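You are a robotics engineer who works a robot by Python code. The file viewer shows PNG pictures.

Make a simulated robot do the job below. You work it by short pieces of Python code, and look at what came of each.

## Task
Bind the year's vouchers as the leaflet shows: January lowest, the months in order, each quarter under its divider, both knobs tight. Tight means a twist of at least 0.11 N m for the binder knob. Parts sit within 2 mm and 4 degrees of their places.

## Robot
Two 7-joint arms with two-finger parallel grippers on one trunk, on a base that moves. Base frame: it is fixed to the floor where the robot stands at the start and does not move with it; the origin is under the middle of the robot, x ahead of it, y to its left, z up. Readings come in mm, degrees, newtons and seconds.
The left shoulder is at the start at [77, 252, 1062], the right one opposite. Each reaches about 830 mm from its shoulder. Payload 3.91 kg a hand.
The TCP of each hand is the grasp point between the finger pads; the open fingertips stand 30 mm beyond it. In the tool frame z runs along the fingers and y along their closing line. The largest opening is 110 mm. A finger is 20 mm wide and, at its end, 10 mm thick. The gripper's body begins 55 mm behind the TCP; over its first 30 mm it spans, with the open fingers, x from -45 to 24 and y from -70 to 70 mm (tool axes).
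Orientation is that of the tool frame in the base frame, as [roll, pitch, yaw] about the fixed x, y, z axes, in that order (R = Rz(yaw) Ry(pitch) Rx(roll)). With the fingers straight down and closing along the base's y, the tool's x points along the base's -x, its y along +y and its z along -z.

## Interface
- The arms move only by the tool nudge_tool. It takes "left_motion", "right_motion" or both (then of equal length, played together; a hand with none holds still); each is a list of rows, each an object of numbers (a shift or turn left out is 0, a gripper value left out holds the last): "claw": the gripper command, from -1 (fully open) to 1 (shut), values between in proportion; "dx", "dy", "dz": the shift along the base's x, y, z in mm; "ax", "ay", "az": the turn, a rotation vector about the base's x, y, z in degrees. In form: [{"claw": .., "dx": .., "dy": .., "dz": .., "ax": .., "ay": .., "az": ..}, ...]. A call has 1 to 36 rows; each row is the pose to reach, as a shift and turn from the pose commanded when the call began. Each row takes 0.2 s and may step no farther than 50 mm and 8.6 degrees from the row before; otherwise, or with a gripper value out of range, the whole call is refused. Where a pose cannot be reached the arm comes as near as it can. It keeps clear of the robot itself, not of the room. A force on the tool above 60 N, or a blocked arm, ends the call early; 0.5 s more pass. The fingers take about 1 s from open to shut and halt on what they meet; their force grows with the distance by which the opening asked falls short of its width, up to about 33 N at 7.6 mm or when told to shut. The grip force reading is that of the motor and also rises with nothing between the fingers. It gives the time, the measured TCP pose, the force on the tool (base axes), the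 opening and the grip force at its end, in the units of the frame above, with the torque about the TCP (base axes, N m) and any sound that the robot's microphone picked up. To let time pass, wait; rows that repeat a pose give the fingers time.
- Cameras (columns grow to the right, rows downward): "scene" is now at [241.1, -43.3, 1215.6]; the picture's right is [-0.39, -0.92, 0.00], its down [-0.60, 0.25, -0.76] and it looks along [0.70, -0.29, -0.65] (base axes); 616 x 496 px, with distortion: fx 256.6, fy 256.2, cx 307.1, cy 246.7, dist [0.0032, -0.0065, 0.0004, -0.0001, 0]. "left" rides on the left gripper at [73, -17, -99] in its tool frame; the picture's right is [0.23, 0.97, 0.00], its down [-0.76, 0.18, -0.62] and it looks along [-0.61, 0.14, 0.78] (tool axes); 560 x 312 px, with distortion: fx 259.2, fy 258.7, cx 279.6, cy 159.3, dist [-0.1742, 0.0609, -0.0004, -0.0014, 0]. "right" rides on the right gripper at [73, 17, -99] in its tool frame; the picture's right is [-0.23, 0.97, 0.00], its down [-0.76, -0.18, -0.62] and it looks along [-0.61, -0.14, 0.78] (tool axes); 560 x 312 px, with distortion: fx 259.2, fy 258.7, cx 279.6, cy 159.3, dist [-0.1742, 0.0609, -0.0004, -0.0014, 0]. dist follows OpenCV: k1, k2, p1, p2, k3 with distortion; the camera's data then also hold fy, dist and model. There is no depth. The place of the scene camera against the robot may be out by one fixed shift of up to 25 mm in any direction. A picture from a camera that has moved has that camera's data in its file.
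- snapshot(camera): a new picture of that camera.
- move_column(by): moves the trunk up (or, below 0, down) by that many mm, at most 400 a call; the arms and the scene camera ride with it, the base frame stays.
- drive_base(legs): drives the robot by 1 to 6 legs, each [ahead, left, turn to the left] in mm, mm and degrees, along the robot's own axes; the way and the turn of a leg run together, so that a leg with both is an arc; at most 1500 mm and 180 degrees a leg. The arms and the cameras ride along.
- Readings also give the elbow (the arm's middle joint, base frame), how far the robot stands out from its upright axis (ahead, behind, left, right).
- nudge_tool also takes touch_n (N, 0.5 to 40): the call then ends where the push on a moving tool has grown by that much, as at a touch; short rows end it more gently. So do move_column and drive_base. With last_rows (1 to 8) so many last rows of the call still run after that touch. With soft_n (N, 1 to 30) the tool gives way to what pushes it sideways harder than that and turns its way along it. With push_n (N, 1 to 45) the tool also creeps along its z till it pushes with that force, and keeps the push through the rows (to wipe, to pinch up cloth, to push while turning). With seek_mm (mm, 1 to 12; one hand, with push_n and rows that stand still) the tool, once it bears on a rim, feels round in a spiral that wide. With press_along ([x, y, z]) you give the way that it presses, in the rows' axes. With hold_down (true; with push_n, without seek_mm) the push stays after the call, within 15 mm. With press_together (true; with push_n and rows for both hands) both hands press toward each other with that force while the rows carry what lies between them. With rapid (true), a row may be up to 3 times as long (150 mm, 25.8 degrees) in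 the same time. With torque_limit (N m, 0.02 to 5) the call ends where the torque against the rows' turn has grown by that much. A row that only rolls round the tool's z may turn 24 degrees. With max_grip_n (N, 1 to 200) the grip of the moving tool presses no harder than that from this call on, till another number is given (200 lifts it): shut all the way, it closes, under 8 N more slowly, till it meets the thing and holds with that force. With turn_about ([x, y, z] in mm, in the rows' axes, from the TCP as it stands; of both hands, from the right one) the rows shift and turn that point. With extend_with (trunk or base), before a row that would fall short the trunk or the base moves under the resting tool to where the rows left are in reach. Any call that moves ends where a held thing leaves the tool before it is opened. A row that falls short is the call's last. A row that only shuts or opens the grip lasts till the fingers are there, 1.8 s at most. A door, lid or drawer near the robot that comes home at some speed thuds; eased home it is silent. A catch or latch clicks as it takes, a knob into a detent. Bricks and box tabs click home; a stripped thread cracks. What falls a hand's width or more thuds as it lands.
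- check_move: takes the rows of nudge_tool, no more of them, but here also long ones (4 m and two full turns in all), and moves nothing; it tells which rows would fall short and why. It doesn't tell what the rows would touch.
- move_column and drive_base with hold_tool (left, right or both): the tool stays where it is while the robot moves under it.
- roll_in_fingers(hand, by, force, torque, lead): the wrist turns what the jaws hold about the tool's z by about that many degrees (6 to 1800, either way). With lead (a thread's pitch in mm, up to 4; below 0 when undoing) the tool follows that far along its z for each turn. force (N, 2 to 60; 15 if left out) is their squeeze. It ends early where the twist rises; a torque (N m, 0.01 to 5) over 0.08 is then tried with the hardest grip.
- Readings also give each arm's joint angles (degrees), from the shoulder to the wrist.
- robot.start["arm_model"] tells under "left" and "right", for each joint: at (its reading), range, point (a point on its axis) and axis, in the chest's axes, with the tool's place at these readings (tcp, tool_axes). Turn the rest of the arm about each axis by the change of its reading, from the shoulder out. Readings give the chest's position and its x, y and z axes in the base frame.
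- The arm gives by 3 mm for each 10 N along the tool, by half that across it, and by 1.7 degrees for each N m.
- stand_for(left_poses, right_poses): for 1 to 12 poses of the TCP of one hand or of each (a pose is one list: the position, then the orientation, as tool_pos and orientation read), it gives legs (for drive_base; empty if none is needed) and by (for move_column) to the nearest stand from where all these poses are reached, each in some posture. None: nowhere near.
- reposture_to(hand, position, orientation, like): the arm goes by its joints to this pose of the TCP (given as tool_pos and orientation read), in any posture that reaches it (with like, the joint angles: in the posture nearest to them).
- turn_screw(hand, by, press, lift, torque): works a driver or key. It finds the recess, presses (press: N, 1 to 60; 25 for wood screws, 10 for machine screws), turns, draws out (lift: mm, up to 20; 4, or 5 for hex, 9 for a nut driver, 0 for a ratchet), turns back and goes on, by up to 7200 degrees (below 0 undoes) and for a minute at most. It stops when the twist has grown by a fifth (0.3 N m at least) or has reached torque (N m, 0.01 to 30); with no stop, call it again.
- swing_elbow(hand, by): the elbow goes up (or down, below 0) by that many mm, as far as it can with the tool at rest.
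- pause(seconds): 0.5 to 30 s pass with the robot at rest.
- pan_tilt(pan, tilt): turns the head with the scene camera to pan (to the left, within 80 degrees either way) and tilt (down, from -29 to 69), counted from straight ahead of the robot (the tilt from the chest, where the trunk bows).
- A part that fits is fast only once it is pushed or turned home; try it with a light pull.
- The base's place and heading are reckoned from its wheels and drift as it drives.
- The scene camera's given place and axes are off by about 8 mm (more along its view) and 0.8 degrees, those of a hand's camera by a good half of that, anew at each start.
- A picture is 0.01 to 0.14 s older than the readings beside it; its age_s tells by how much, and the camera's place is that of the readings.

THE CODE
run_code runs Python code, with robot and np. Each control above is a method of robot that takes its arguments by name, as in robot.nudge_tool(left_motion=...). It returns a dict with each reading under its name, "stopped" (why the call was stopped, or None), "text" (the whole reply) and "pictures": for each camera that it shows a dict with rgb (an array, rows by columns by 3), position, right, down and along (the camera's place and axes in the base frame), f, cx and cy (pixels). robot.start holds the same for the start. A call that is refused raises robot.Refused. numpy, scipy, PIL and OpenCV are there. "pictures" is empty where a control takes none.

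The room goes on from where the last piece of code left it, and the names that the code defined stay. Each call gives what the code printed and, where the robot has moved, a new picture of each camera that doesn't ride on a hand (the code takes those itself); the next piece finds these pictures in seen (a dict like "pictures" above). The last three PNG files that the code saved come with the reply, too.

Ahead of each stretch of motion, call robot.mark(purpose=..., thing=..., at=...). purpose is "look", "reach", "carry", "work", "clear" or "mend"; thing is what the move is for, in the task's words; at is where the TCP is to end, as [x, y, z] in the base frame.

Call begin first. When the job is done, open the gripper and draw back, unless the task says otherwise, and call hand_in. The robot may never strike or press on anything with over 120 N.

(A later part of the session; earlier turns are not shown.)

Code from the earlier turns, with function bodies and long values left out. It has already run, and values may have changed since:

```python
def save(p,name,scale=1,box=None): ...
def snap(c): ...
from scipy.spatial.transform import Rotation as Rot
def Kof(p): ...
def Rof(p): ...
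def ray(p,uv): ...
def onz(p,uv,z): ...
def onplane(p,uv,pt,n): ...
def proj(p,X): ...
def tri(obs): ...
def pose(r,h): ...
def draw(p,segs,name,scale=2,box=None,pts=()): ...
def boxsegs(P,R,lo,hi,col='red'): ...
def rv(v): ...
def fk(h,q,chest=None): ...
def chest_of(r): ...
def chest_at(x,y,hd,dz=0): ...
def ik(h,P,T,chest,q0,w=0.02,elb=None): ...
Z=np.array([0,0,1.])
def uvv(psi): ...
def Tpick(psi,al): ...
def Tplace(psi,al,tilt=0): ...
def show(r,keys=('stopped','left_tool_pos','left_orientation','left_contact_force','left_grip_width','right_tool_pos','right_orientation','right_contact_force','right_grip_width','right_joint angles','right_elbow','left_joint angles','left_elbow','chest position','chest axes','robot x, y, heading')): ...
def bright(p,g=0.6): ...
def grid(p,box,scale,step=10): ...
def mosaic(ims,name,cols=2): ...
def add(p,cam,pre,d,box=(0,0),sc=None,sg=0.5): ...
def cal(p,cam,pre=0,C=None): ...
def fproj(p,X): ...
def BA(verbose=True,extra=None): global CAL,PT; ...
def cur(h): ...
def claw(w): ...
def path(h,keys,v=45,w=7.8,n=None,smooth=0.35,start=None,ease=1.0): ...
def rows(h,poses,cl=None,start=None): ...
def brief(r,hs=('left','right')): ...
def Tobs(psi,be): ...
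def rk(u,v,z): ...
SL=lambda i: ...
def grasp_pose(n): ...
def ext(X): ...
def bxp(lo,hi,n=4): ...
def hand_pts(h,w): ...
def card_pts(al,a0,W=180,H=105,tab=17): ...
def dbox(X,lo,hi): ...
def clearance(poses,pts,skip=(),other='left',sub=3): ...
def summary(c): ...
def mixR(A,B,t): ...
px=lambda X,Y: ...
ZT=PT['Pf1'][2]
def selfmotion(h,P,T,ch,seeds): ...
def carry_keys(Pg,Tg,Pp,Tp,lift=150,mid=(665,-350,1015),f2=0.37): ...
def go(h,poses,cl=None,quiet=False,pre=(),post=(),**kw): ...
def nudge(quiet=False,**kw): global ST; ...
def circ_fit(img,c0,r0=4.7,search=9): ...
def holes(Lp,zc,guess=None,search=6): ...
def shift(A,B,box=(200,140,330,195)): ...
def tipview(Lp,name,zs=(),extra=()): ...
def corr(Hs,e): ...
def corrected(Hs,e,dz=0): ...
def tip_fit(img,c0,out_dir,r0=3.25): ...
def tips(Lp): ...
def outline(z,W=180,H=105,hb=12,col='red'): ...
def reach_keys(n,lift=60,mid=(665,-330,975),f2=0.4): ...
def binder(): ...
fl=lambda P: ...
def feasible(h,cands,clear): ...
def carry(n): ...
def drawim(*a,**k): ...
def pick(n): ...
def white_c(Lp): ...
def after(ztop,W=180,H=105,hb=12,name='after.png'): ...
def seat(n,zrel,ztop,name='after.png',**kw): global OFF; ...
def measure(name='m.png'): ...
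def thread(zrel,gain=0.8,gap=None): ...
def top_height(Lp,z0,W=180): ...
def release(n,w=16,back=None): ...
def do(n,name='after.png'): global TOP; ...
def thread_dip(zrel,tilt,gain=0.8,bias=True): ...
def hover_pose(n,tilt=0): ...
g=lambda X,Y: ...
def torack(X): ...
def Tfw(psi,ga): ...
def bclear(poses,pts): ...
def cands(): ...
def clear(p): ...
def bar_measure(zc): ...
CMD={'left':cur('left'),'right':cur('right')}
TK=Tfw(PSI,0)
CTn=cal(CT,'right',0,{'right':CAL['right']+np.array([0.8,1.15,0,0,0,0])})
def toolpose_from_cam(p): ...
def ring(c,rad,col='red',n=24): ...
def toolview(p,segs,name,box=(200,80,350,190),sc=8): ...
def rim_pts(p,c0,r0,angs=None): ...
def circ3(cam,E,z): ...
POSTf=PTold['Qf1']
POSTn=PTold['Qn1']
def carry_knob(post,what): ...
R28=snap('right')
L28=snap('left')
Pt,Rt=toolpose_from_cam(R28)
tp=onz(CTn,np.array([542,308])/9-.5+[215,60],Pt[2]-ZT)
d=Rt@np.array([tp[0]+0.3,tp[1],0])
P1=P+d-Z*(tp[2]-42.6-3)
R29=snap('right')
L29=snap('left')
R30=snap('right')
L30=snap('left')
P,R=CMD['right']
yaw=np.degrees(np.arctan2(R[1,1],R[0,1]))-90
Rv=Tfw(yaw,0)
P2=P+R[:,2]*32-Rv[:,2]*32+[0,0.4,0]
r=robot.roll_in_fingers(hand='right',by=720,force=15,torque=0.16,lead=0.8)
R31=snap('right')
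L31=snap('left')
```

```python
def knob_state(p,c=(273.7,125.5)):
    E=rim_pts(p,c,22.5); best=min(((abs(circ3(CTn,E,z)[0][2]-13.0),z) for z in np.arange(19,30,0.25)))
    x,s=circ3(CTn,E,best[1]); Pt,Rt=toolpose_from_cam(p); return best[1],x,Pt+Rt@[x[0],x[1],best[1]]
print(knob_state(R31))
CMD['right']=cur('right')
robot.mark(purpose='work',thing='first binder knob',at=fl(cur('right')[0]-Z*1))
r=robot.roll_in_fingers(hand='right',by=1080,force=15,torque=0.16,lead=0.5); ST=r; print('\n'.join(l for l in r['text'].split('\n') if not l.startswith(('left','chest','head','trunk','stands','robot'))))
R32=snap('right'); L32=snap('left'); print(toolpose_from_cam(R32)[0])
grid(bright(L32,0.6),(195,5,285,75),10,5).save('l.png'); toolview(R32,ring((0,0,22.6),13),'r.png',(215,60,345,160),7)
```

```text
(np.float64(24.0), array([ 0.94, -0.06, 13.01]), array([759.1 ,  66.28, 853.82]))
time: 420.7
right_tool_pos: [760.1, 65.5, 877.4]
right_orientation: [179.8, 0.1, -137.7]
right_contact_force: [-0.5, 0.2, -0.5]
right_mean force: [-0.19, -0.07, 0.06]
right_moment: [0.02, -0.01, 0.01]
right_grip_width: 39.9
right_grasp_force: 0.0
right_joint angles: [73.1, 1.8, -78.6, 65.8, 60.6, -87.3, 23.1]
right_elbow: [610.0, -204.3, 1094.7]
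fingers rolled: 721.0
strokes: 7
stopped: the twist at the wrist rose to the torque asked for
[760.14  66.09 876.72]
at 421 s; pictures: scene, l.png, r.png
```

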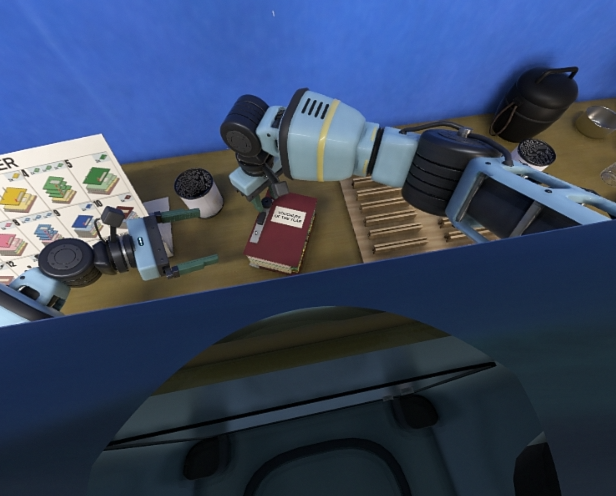

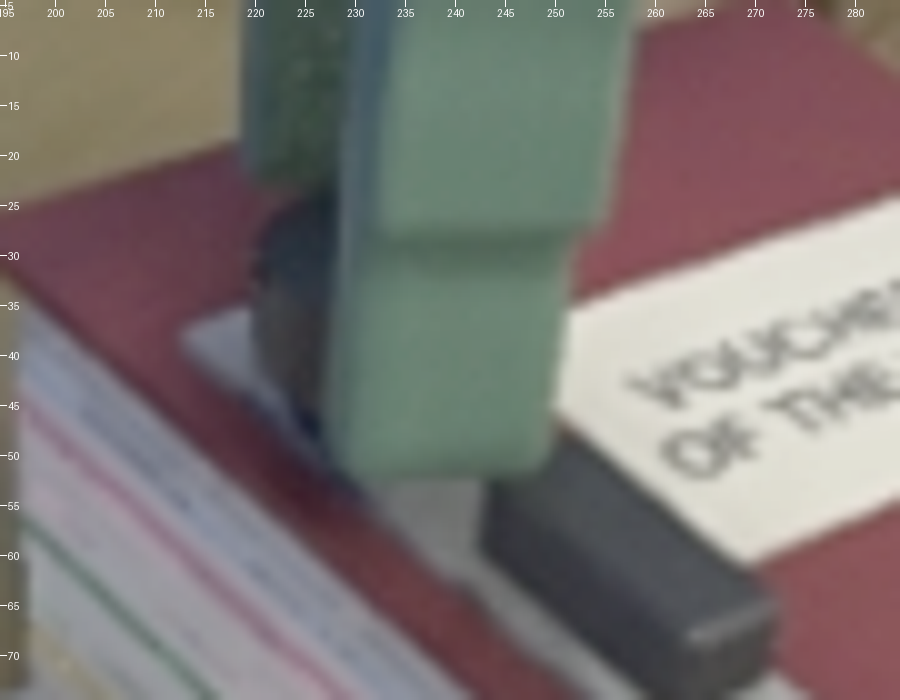

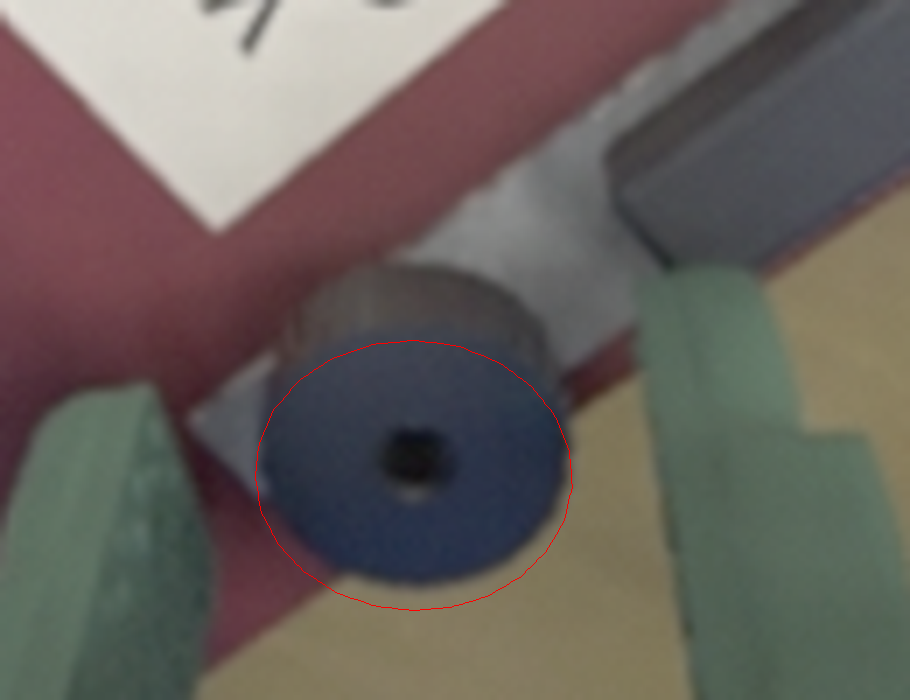

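```python
print(knob_state(R32,(274.3,124.5)))
CMD['right']=(toolpose_from_cam(R32)[0]*0.5+cur('right')[0]*0.5,cur('right')[1]); P,R=CMD['right']
pre=np.array([572.8,-383.0,845.])
pr=path('right',[(P+Z*40,R),(np.array([650,-200,915.]),mixR(R,TK,0.6)),(pre+Z*30+[4,15,0],TK),(pre,TK)],start=CMD['right'],smooth=0.45)
t=robot.check_move(right_motion=rows('right',pr,start=CMD['right']))['text']; print(len(pr),t,bclear(pr,hand_pts('right',44))); assert t.startswith('every')
robot.mark(purpose='reach',thing='second binder knob',at=[572.8,-383.0,799.0])
r=go('right',pr,cl=claw(42))
R33=snap('right'); L33=snap('left'); Pt,Rt=toolpose_from_cam(R33); print(Pt)
c=fproj(CTn,[0,0,Pt[2]-777])[0]; E=rim_pts(R33,c,18.5); x,s=circ3(CTn,E,Pt[2]-777); print(x,s,len(E))
toolview(R33,ring((x[0],x[1],Pt[2]-777),x[2]),'r.png',(200,40,350,150),6); grid(bright(L33,0.6),(195,5,305,100),9,5).save('l.png')
```

```text
(np.float64(26.25), array([-0.18, -0.18, 13.  ]), array([760.37,  66.21, 850.47]))
13 every row is in reach 39
right t 423.8 stop None P [ 572.5 -381.   844.1] err [-0.3  2.  -0.9] [-0.01  0.1   0.1 ] F [-0.2, 1.3, -0.4] M [0.02, -0.01, 0.01] w 41.5 
   q [42.9, 82.8, -71.2, 121.9, 61.6, -61.8, 45.2] elb [376.0, -562.8, 1193.7]
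[ 573.02 -380.87  844.67]
[ 0.17 -2.16 12.86] 0.13871088090404415 48
at 424 s; pictures: scene, r.png, l.png
```

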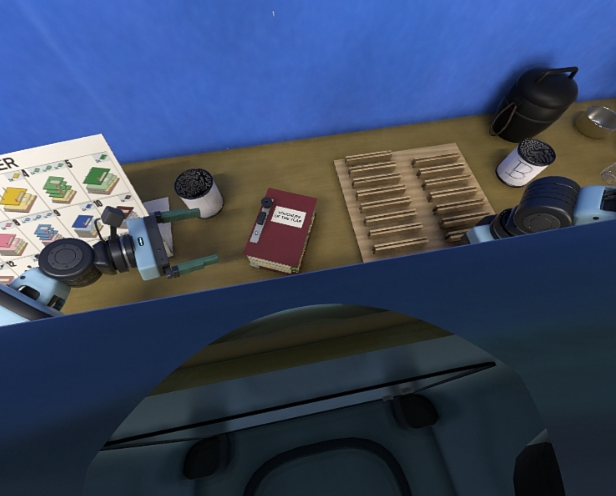

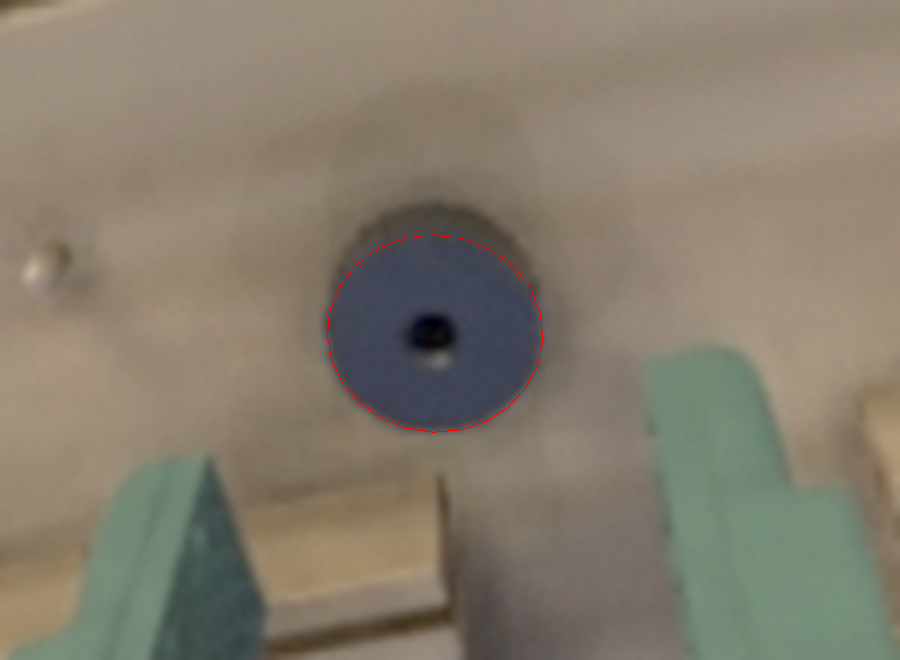

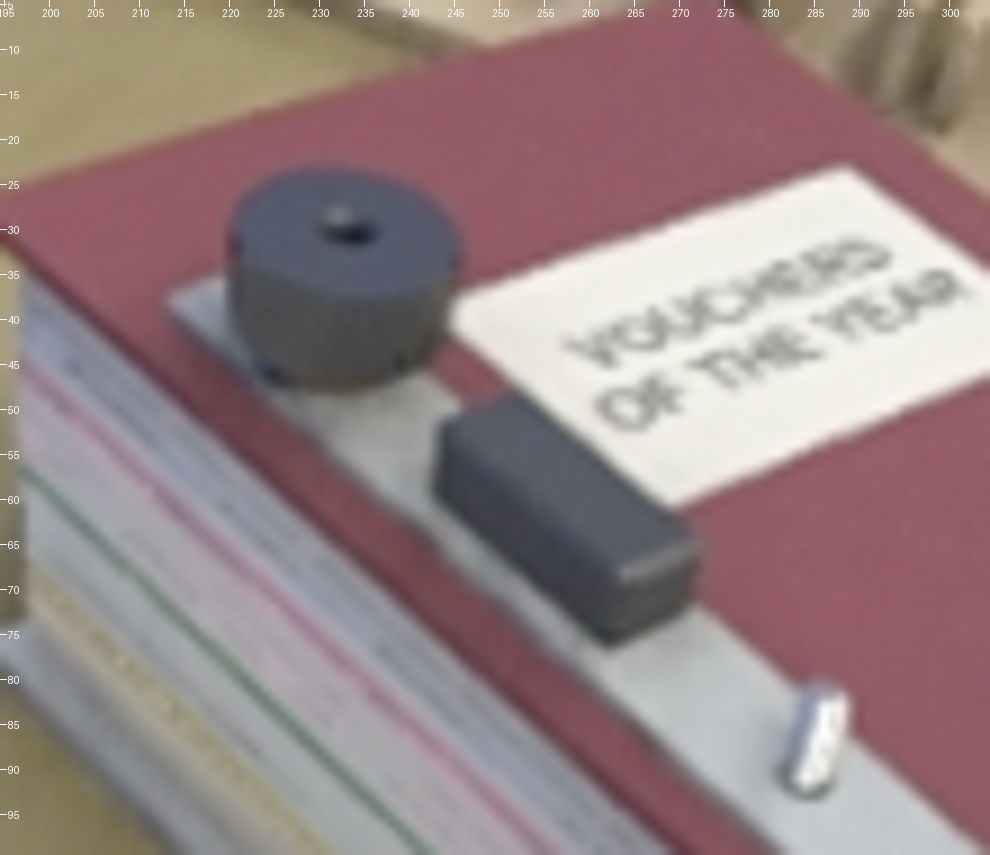

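```python
x,s=circ3(CTn,E,Pt[2]-776); d=Rt@np.array([x[0],x[1],Pt[2]-776-22.6]); P,R=CMD['right']; PK=P+d; print(x,PK)
r=go('right',path('right',[(np.r_[PK[:2],PK[2]+22],R),(PK,R)],v=18,start=CMD['right']),cl=claw(40))
R34=snap('right'); zk,x,Xw=knob_state(R34,(274,128)); print(zk,x,Xw)
toolview(R34,ring((0,0,22.6),13),'r.png',(215,60,345,160),7)
```

```text
[-0.27 -2.3  12.94] [ 573.18 -385.26  798.93]
right t 425.0 stop None P [ 573.7 -385.1  798.3] err [ 0.52  0.16 -0.63] [-0.01  0.1   0.1 ] F [0.0, -0.3, 0.1] M [-0.03, -0.02, -0.03] w 39.7 
   q [39.9, 78.0, -72.9, 115.1, 57.9, -57.9, 44.6] elb [387.1, -558.8, 1165.7]
24.5 [-0.5   0.05 13.  ] [ 573.7  -385.02  774.77]
at 425 s; pictures: scene, r.png
```

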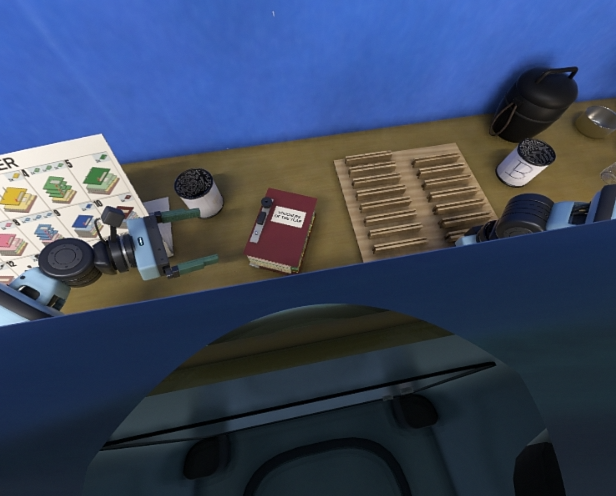

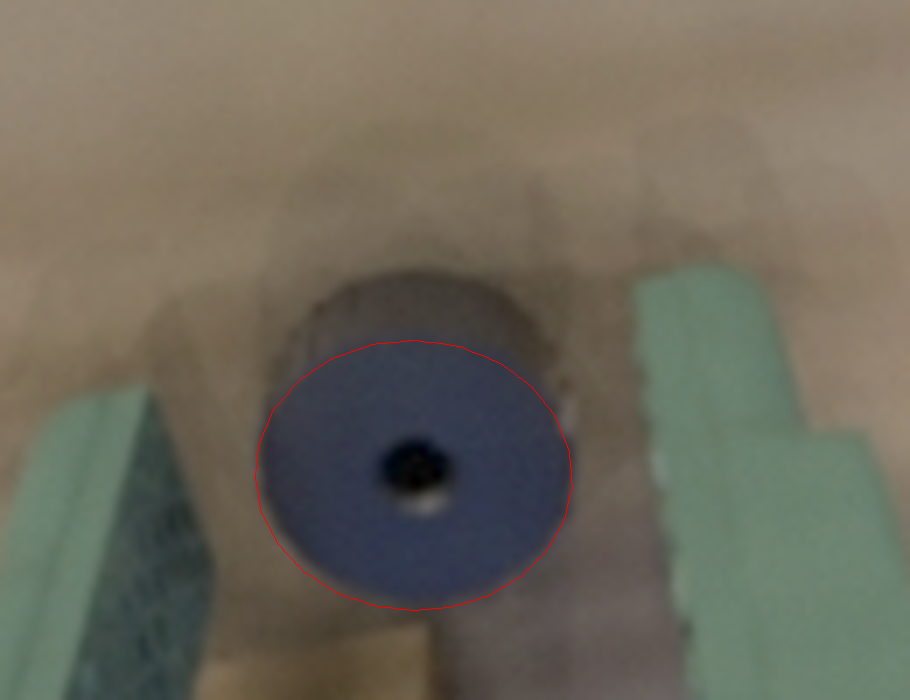

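```python
P,R=CMD['right']; P=P+[0.2,0,-1.3]
r=go('right',[(P,R),(P,R)],cl=[claw(34),1]); assert 23<r['right_grip_width']<27
r=carry_knob(POSTn,'second binder knob')
R35=snap('right'); L35=snap('left'); Pt,Rt=toolpose_from_cam(R35); print(Pt)
E=rim_pts(R35,(274,127),23,np.radians(np.r_[np.linspace(35,145,14),np.linspace(215,325,14)]))
for z in (22,23,24): print(z,circ3(CTn,E,z))
toolview(R35,ring((0,0,22.6),13)+ring((0,0,Pt[2]-ZT),2.5,'lime'),'r.png',(215,60,345,160),9)
```

```text
right t 425.7 stop None P [ 574.4 -385.   798.5] err [1.02 0.26 0.87] [-0.01  0.1   0.1 ] F [-0.4, 0.6, 1.6] M [0.0, 0.01, 0.0] w 23.1 
   q [39.9, 77.9, -72.9, 115.0, 57.8, -57.8, 44.6] elb [387.1, -558.8, 1165.7]
14 41 {'rack': (999, 0), 'table': (20, 0), 'post': (28, 13), 'other': (69, 13)}
every row is in reach
right t 429.0 stop None P [683.5  94.5 913.9] err [-0.32 -0.37 -0.1 ] [-0.  -0.   0.2] F [-0.2, 0.0, -0.1] M [0.01, 0.03, -0.03] w 23.0 
   q [70.4, 1.8, -76.8, 83.1, 58.1, -96.9, 59.2] elb [602.0, -203.2, 1081.6]
[682.51  93.19 914.12]
22 (array([ 0.58,  0.1 , 12.71]), np.float64(0.34629410666611754))
23 (array([-0.02, -0.08, 12.81]), np.float64(0.3490738144736516))
24 (array([-0.61, -0.25, 12.91]), np.float64(0.35185382570448476))
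at 429 s; pictures: scene, r.png
```

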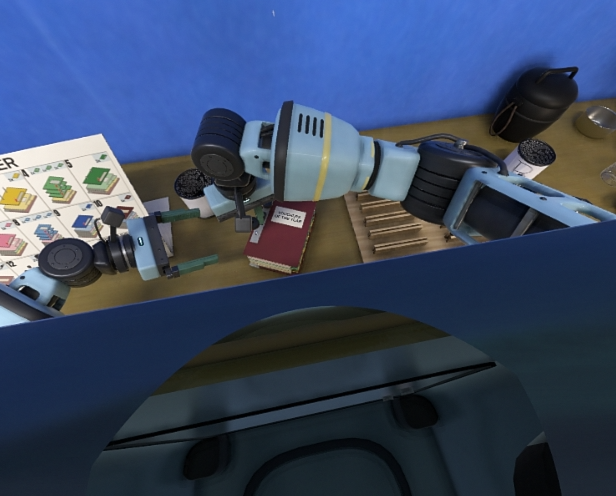

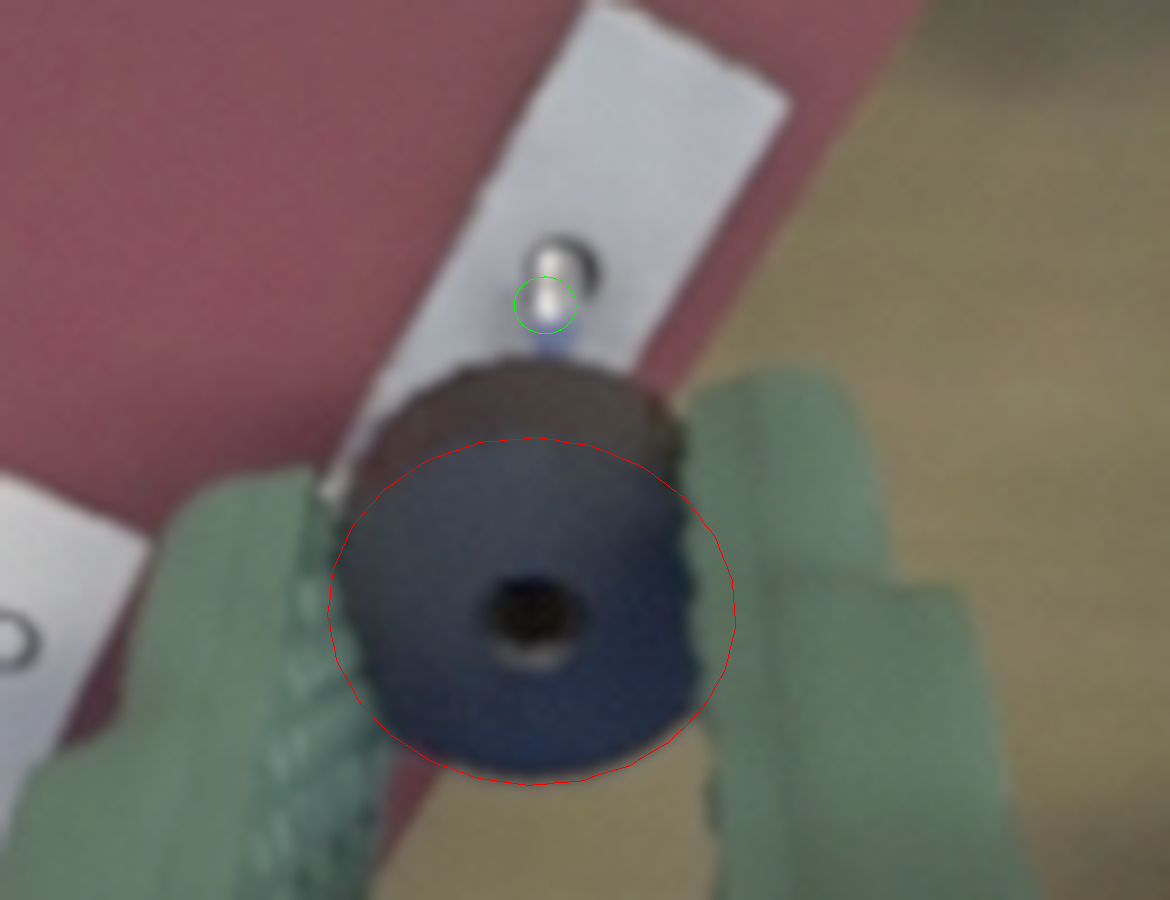

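```python
tp=onz(CTn,np.array([553,338])/9-.5+[215,60],Pt[2]-ZT); print('tip in tool',tp)
d=Rt@np.array([tp[0]+0.5,tp[1],0]); P,R=CMD['right']; P1=P+d-Z*(tp[2]-42.8-2); print(d,P1)
r=go('right',path('right',[(P1+Z*10,R),(P1,R)],v=12,start=CMD['right']))
print(toolpose_from_cam(snap('right'))[0])
robot.mark(purpose='work',thing='second binder knob',at=fl(np.r_[P1[:2],877]))
r=nudge(right_motion=[{'dx':0},{'dx':0},{'dx':0}],push_n=7,seek_mm=2.5)
R36=snap('right'); L36=snap('left'); print(toolpose_from_cam(R36)[0])
grid(bright(L36,0.6),(250,40,330,115),10,5).save('l.png'); toolview(R36,ring((0,0,22.6),13),'r.png',(215,60,345,160),7)
```

```text
tip in tool [-2.93 -0.07 70.78]
[ 2.3   0.77 -0.  ] [686.12  95.64 888.02]
right t 430.1 stop None P [686.4  94.5 889.8] err [ 0.28 -1.14  1.78] [-0.  -0.   0.2] F [0.2, 0.0, -0.4] M [0.03, 0.01, -0.01] w 23.0 
   q [68.7, 1.3, -78.0, 80.2, 56.4, -94.0, 57.6] elb [595.9, -201.6, 1075.0]
[684.75  94.4  889.16]
t 436.6 stopped stopped in row 3 (right hand): it sank and bears again, or is held from two sides; the commanded pose is now the measured one {}
right [686.9, 94.8, 877.8] [-179.9, -0.4, -159.7] F [-1.7, 0.0, 0.0] M [0.0, 0.02, 0.02] w 23.0 gf 33.5 
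  q [67.6, 0.7, -78.1, 78.3, 55.5, -93.2, 56.5] elb [589.8, -198.7, 1068.9]
NOTE ['the right tool went since the first touch: [0.6, 0.9, 0.0]', 'stopped in row 3 (right hand): it sank and bears again, or is held from two sides; the commanded pose is now the measured one']
[685.23  95.81 877.56]
at 437 s; pictures: scene, l.png, r.png
```

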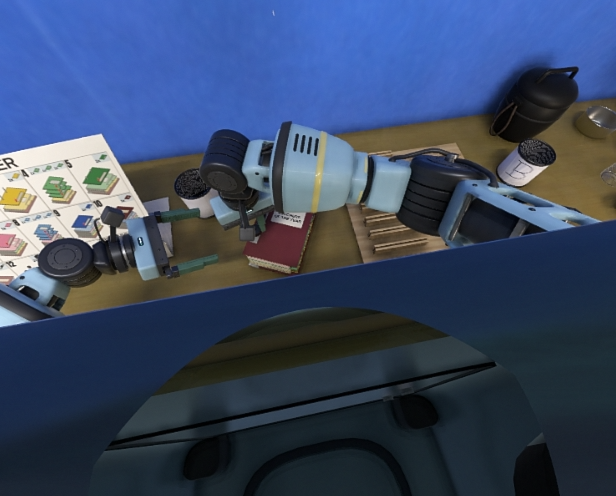

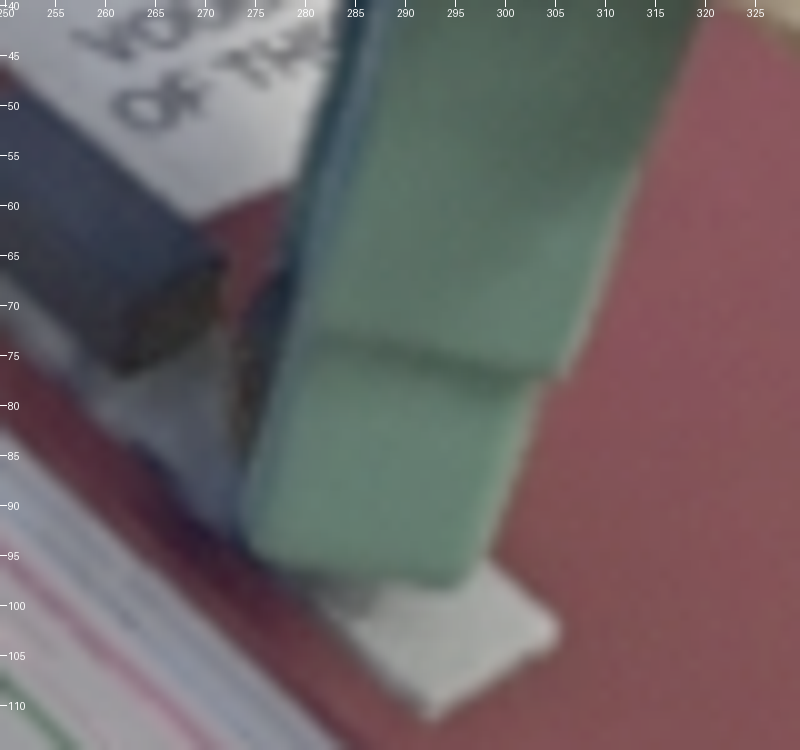

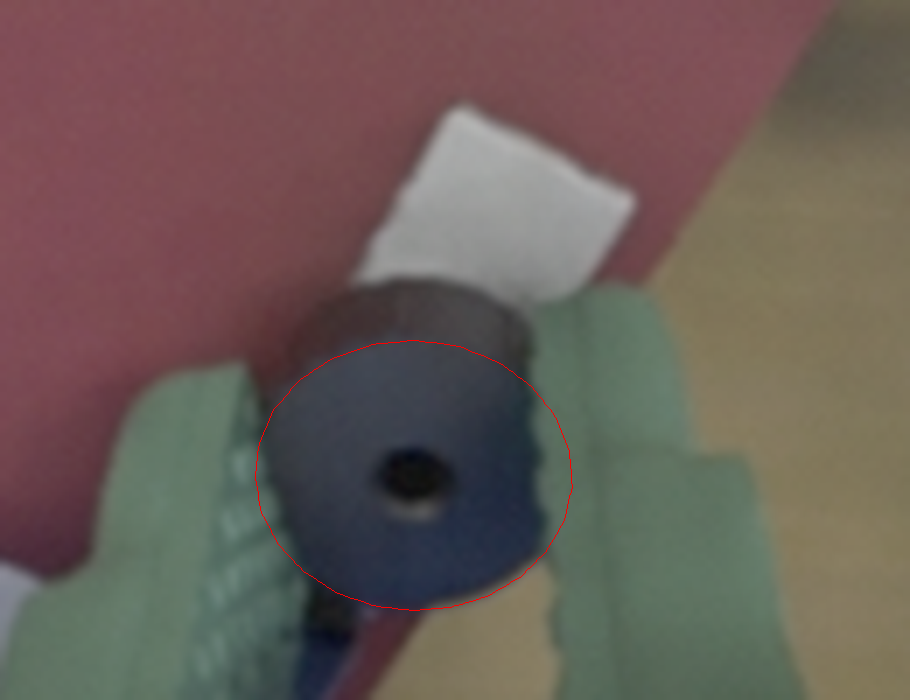

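```python
def rtext(r): print('\n'.join(l for l in r['text'].split('\n') if not l.startswith(('left','chest','head','trunk','stands','robot'))))
robot.mark(purpose='work',thing='second binder knob',at=fl(cur('right')[0]-Z*2))
r=robot.roll_in_fingers(hand='right',by=1800,force=15,torque=0.16,lead=0.45); ST=r; rtext(r)
R37=snap('right'); L37=snap('left'); print(toolpose_from_cam(R37)[0])
grid(bright(L37,0.6),(200,10,330,115),8,5).save('l.png'); toolview(R37,ring((0,0,22.6),13),'r.png',(215,60,345,160),7)
print(knob_state(R37,(274,125)))
```

```text
time: 499.0
right_tool_pos: [684.3, 96.7, 878.4]
right_orientation: [-178.9, -0.4, 89.2]
right_contact_force: [-5.4, 1.5, 0.6]
right_mean force: [-3.9, 0.35, 0.46]
right_moment: [0.03, 0.14, -0.02]
right_grip_width: 35.6
right_grasp_force: 0.0
right_joint angles: [51.6, -6.1, -55.5, 78.2, 32.0, -105.9, 153.7]
right_elbow: [537.2, -167.1, 1011.0]
fingers rolled: 1010.0
strokes: 7
[685.4   95.51 876.68]
(np.float64(23.75), array([ 0.89,  3.76, 13.  ]), array([688.74,  96.53, 852.87]))
at 499 s; pictures: scene, l.png, r.png
```

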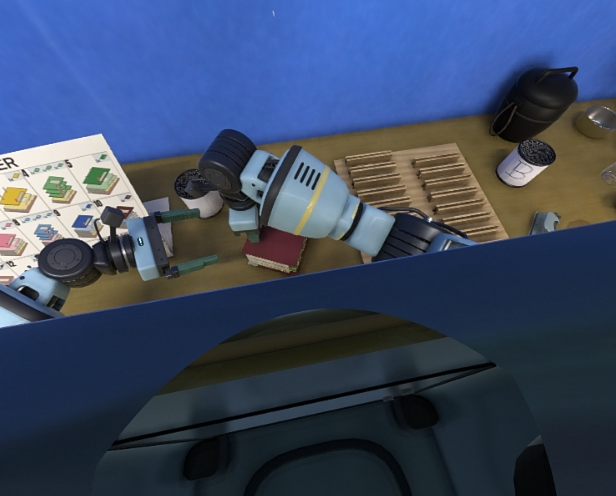

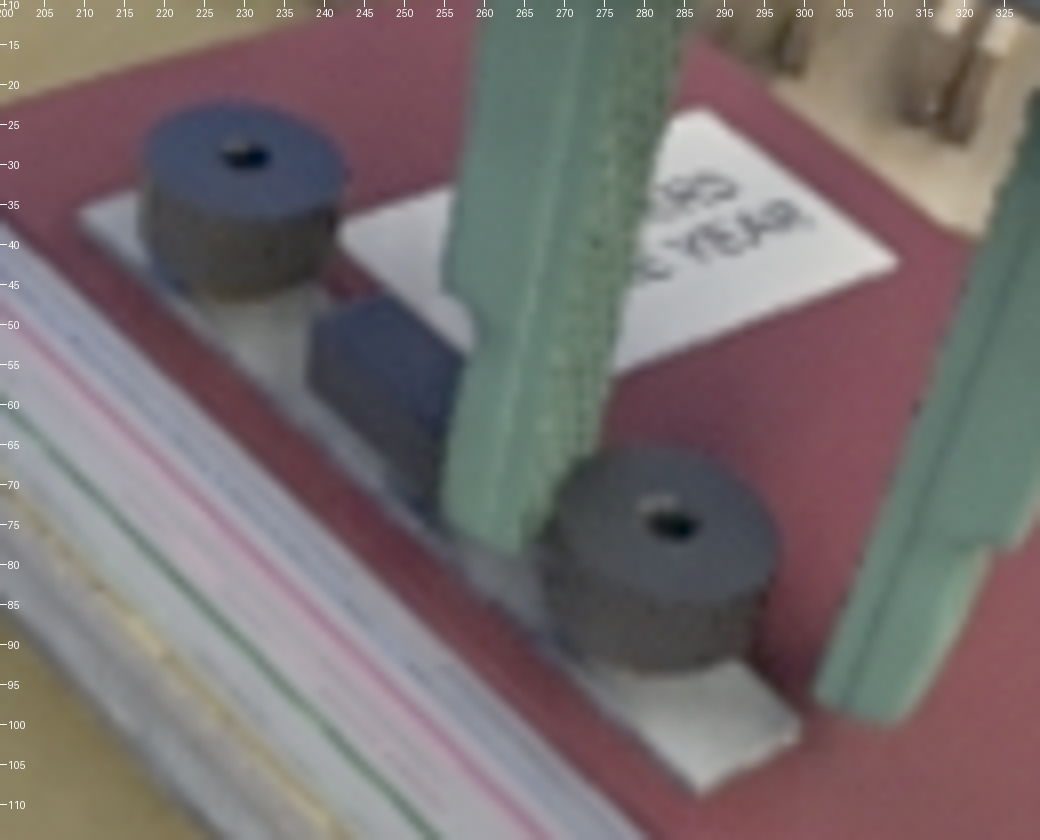

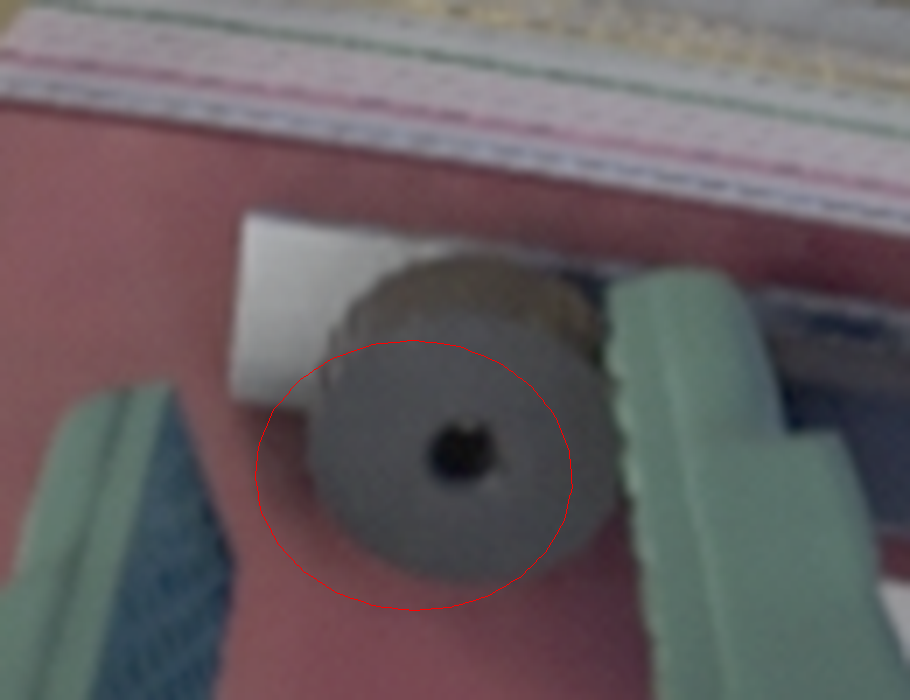

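```python
Lc=cal(L37,'left'); Lc0=cal(L33,'left')
kf0=onz(Lc0,(233.0,29.6),850); kf=onz(Lc,(230.2,28.7),850); kn=onz(Lc,(283.1,74.6),850.7)
print(kf0,kf,kn,np.linalg.norm(kf-kn),np.degrees(np.arctan2(*(kf-kn)[[1,0]])))
Pt,Rt=toolpose_from_cam(R37); print(Pt,Rot.from_matrix(Rt).as_euler('xyz',degrees=True))
# handle height from the left view: top corner and the bottom corner below it
for top,bot in[((263.6,68.3),(261.7,76.5)),((243.3,51.5),(242.3,59.5))]:
    B=onz(Lc0,bot,830.3)
    zs=np.arange(835,850,0.1); d=[np.linalg.norm(fproj(Lc0,np.r_[B[:2],z])[0]-top) for z in zs]; print('handle height',zs[np.argmin(d)]-830.3,min(d))
print('hole px',[ (z,onz(CTn,np.array([463,456])/7-.5+[215,60],z)) for z in(23,24,25,26)])
```

```text
[761.96  61.67 850.  ] [763.25  61.01 850.  ] [688.77  92.82 850.7 ] 80.99459719679383 -23.1312194531597
[685.4   95.51 876.68] [-178.93   -0.44   89.  ]
handle height 10.600000000001387 0.1428426011494258
handle height 10.100000000001273 0.05898895580823905
hole px [(23, array([ 1.28,  4.44, 23.  ])), (24, array([ 0.7 ,  4.31, 24.  ])), (25, array([ 0.11,  4.17, 25.  ])), (26, array([-0.47,  4.03, 26.  ]))]
at 499 s; pictures: none, as the robot has not moved
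```

```python
off=np.array([0,0,0.])
def zfit(cam,xy,uv,z0=820,z1=870):
    zs=np.arange(z0,z1,0.1); d=[np.linalg.norm(fproj(cam,np.r_[xy,z])[0]-uv) for z in zs]; return round(zs[np.argmin(d)],1),round(min(d),2)
# same-camera heights above the bar: far post's hole in the bar, post tip, knob top
Lb=cal(L28,'left'); B=onz(Lb,(231.6,45.6),831.5); print('hole in bar',B,'tip',zfit(Lb,B[:2],(232.6,36.0)),'knob top',zfit(Lc0,B[:2],(233.0,29.6)),'knob head bottom',zfit(Lc0,B[:2]+13*np.array([-0.47,0.88]),(232,48.3)))
w=35.6; segs=boxsegs(Pt,Rt,(-10,w/2,0),(10,w/2+10,30),'yellow')+boxsegs(Pt,Rt,(-10,-w/2-10,0),(10,-w/2,30),'yellow')+ring(Pt+Rt@[0.7,4.3,24],13,'cyan')
q=dict(Lc); q['rgb']=bright(L37,0.6)['rgb']; draw(q,segs,'l.png',12,(235,35,330,112))
```

```text
hole in bar [761.    62.98 831.5 ] tip (np.float64(843.5), np.float64(0.14)) knob top (np.float64(851.0), np.float64(0.24)) knob head bottom (np.float64(837.4), np.float64(0.41))
at 499 s; pictures: l.png
```

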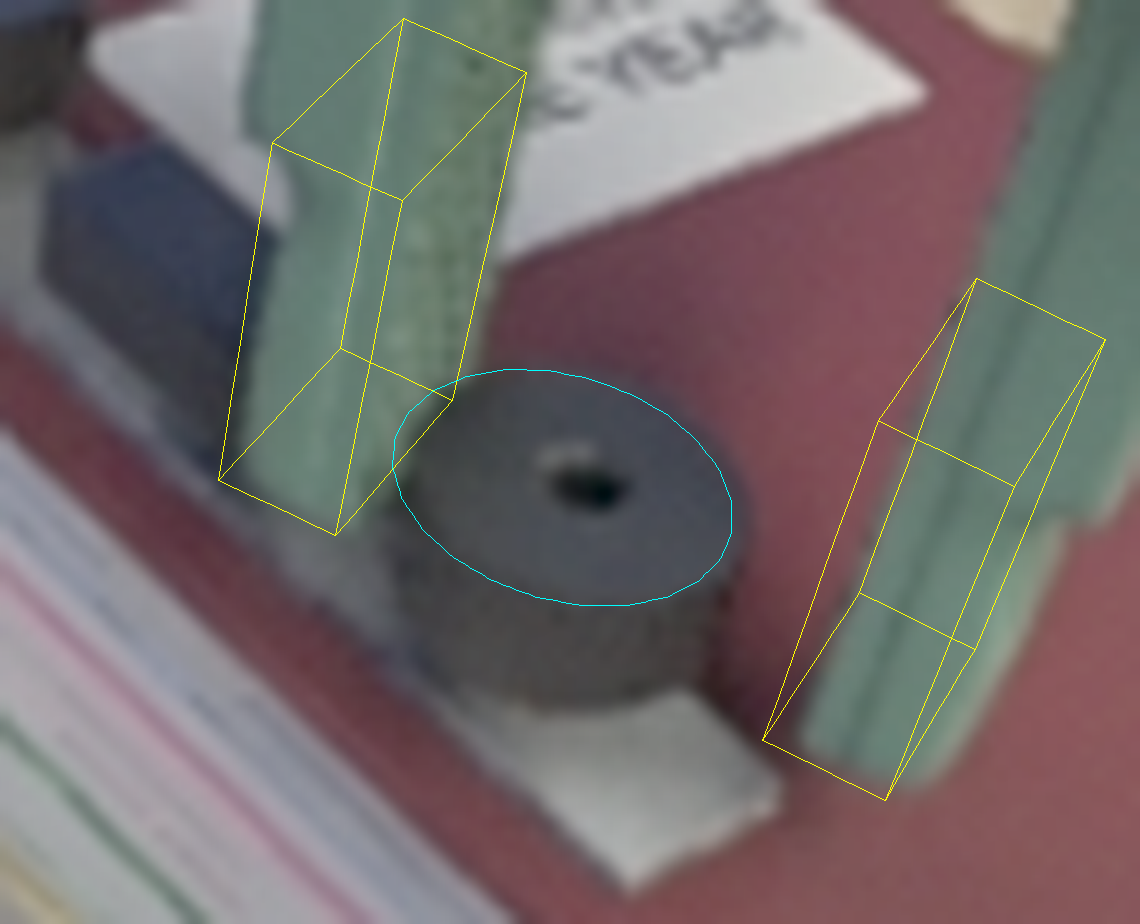

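```python
CMD['right']=(Pt*0.6+cur('right')[0]*0.4+[0.5,0,0],Rt.copy()); P,R=CMD['right']
KN=Pt+Rt@np.array([0.5,4.2,24.3]); print(KN)
PSB=-23.0; A_=42
Ts=Tfw(PSB+A_,0); Pk=np.r_[KN[:2],KN[2]+21.5]
ps_=[(P+Z*4,R),(P+Z*11,R)]+path('right',[(np.r_[KN[:2],P[2]+12],Ts)],start=(P+Z*11,R))+[(Pk+Z*5,Ts),(Pk,Ts)]
t=robot.check_move(right_motion=rows('right',ps_,start=CMD['right']))['text']; print(len(ps_),t); assert t.startswith('every')
robot.mark(purpose='mend',thing='second binder knob',at=fl(Pk))
r=go('right',ps_,cl=claw(35))
R38=snap('right'); L38=snap('left'); print(toolpose_from_cam(R38)[0],knob_state(R38,(274,129)))
grid(bright(L38,0.6),(200,10,330,115),6,5).save('l.png'); toolview(R38,ring((0,0,21.5),13),'r.png',(215,60,345,160),7)
```

```text
[689.16  96.13 852.31]
20 every row is in reach
right t 503.4 stop None P [691.5  95.4 872.1] err [ 2.34 -0.73 -1.71] [0.28 0.1  0.4 ] F [0.2, -0.6, 0.2] M [0.01, 0.0, -0.02] w 34.7 
   q [64.9, 0.1, -74.7, 77.3, 51.8, -94.2, 54.9] elb [585.0, -194.5, 1057.7]
[691.68  96.13 871.6 ] (np.float64(20.25), array([ 0.23,  1.34, 12.99]), array([690.97,  97.43, 851.36]))
at 503 s; pictures: scene, l.png, r.png
```

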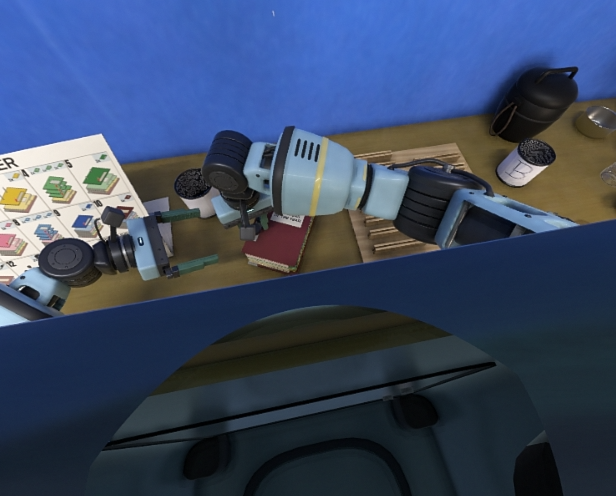

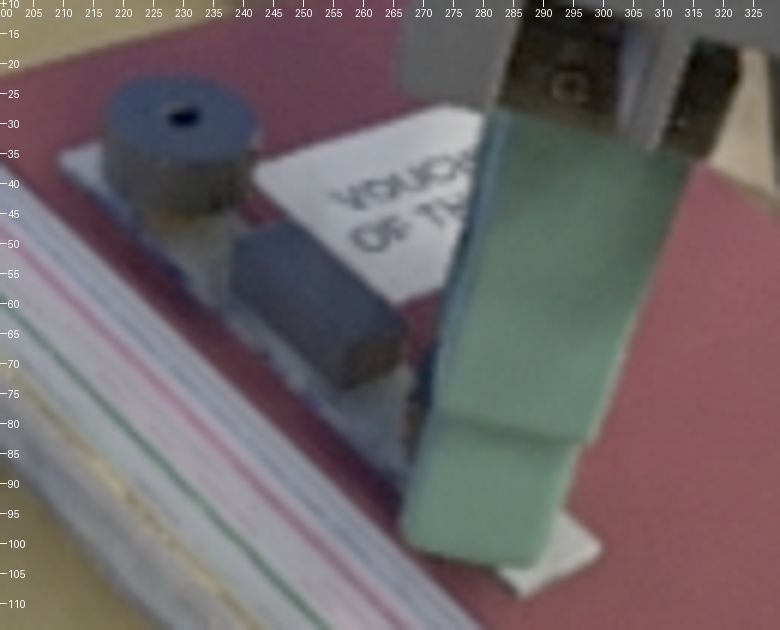

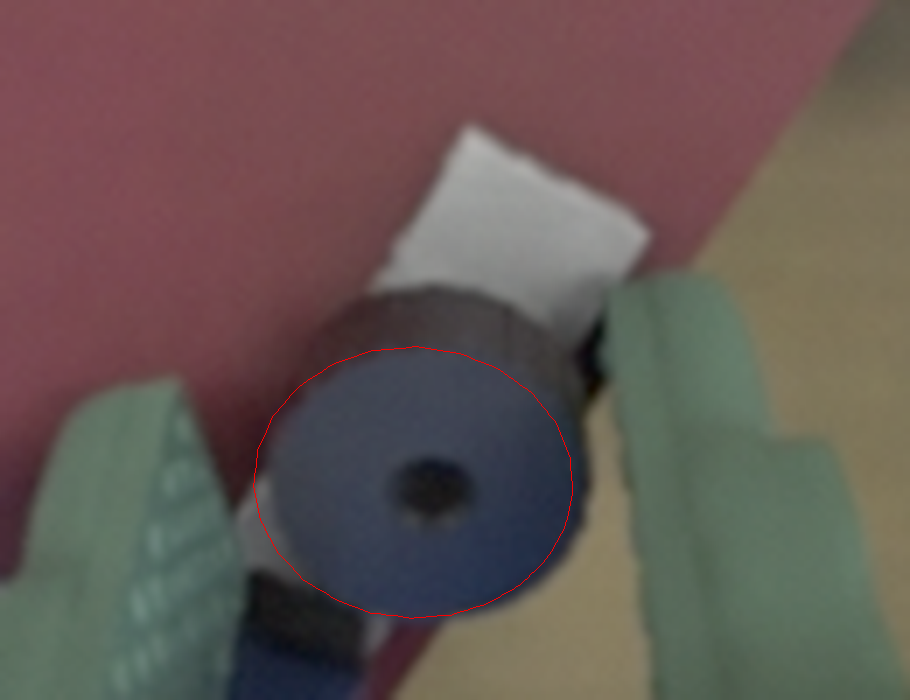

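```python
print(CMD['right'])
print(cur('right'))
Rp=snap('right'); Lp=snap('left')
print(knob_state(Rp,(274,128)))
from PIL import Image
Image.fromarray(Rp['rgb']).resize((1120,624)).save('r.png')
Image.fromarray(Lp['rgb']).resize((1120,624)).save('l.png')
```

```text
(array([689.16,  96.13, 873.81]), array([[-0.95, -0.33,  0.  ],
       [-0.33,  0.95,  0.  ],
       [-0.  ,  0.  , -1.  ]]))
(array([691.5,  95.4, 872.1]), array([[-0.94, -0.33, -0.  ],
       [-0.33,  0.94,  0.  ],
       [ 0.  ,  0.01, -1.  ]]))
(np.float64(20.25), array([ 0.25,  1.37, 12.99]), array([690.95,  97.45, 851.36]))
at 503 s; pictures: r.png, l.png
```

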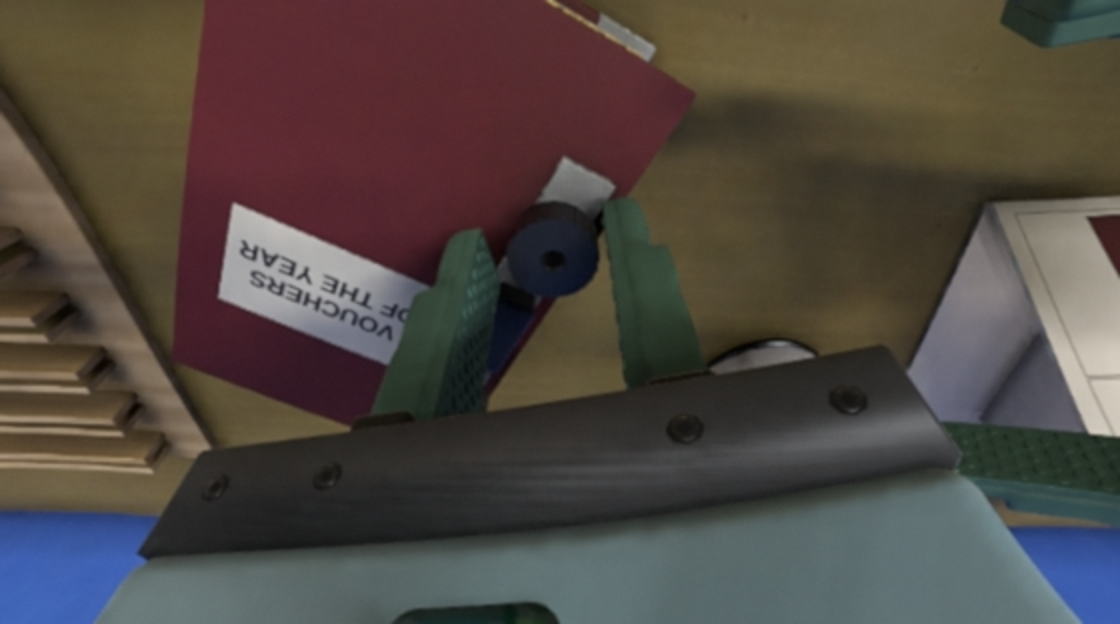

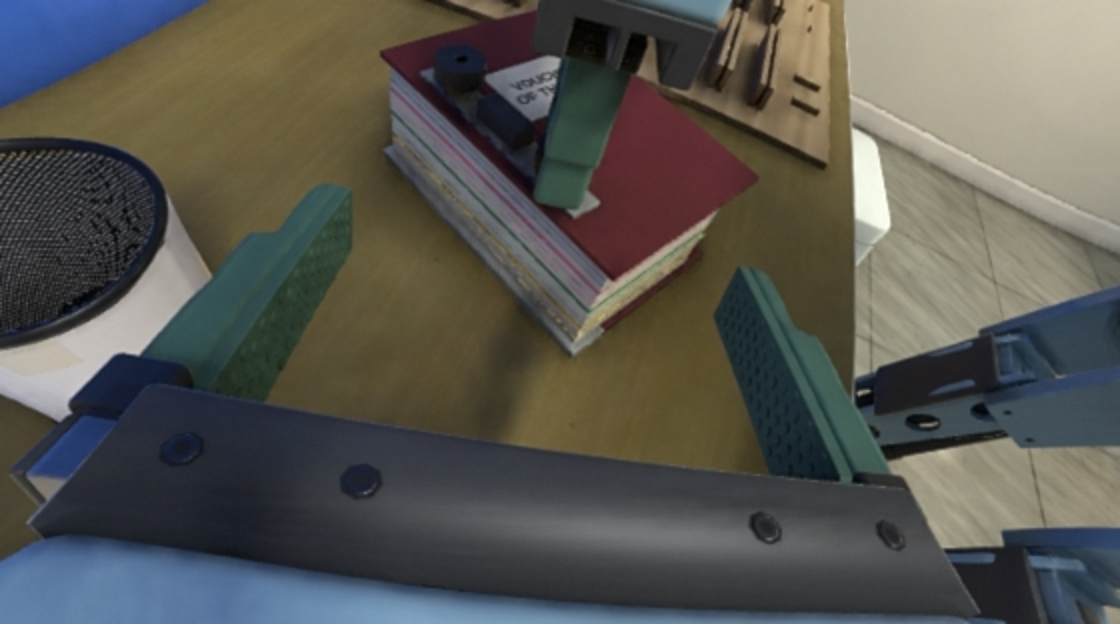

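```python
A0,A1=19.,-65.
def stroke(P,a0=A0,a1=A1,step=4.2,tl=0.12,shift=False):
    n=int(np.ceil(abs(a0-a1)/step))
    poses=[];cl=[]
    if shift: poses.append((P,Tfw(a0,0))); cl.append(None)
    poses.append((P,Tfw(a0,0))); cl.append(1)
    for a in np.linspace(a0,a1,n+1)[1:]:
        poses.append((P,Tfw(a,0))); cl.append(1)
    r=go('right',poses,cl,quiet=True,torque_limit=tl,max_grip_n=200)
    Pm,Rm_=cur('right'); ps=np.degrees(np.arctan2(-Rm_[0,1],Rm_[1,1]))
    print('t',r['time'],'stop',r['stopped'],'P',Pm,'psi',round(ps,1),'F',r['right_contact_force'],'M',r['right_moment'],'w',r['right_grip_width'],r['right_grasp_force'],[l for l in r['text'].split('\n') if 'sound' in l.lower() or 'heard' in l.lower()])
    return r,ps
K2=CMD['right'][0]+np.array([-0.69,1.22,0])
robot.mark(purpose='work',thing='second binder knob',at=fl(cur('right')[0]+np.array([-0.69,1.22,0])))
L0=Lp
r,ps=stroke(K2,shift=True)
Rp=snap('right'); Lp=snap('left')
Image.fromarray(Rp['rgb']).resize((1120,624)).save('r.png')
Image.fromarray(Lp['rgb']).resize((1120,624)).save('l.png')
```

```text
t 508.6 stop None P [690.5  98.2 872.3] psi -64.7 F [-0.4, 0.2, -0.8] M [0.01, -0.03, 0.02] w 24.5 33.0 []
at 509 s; pictures: scene, r.png, l.png
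```

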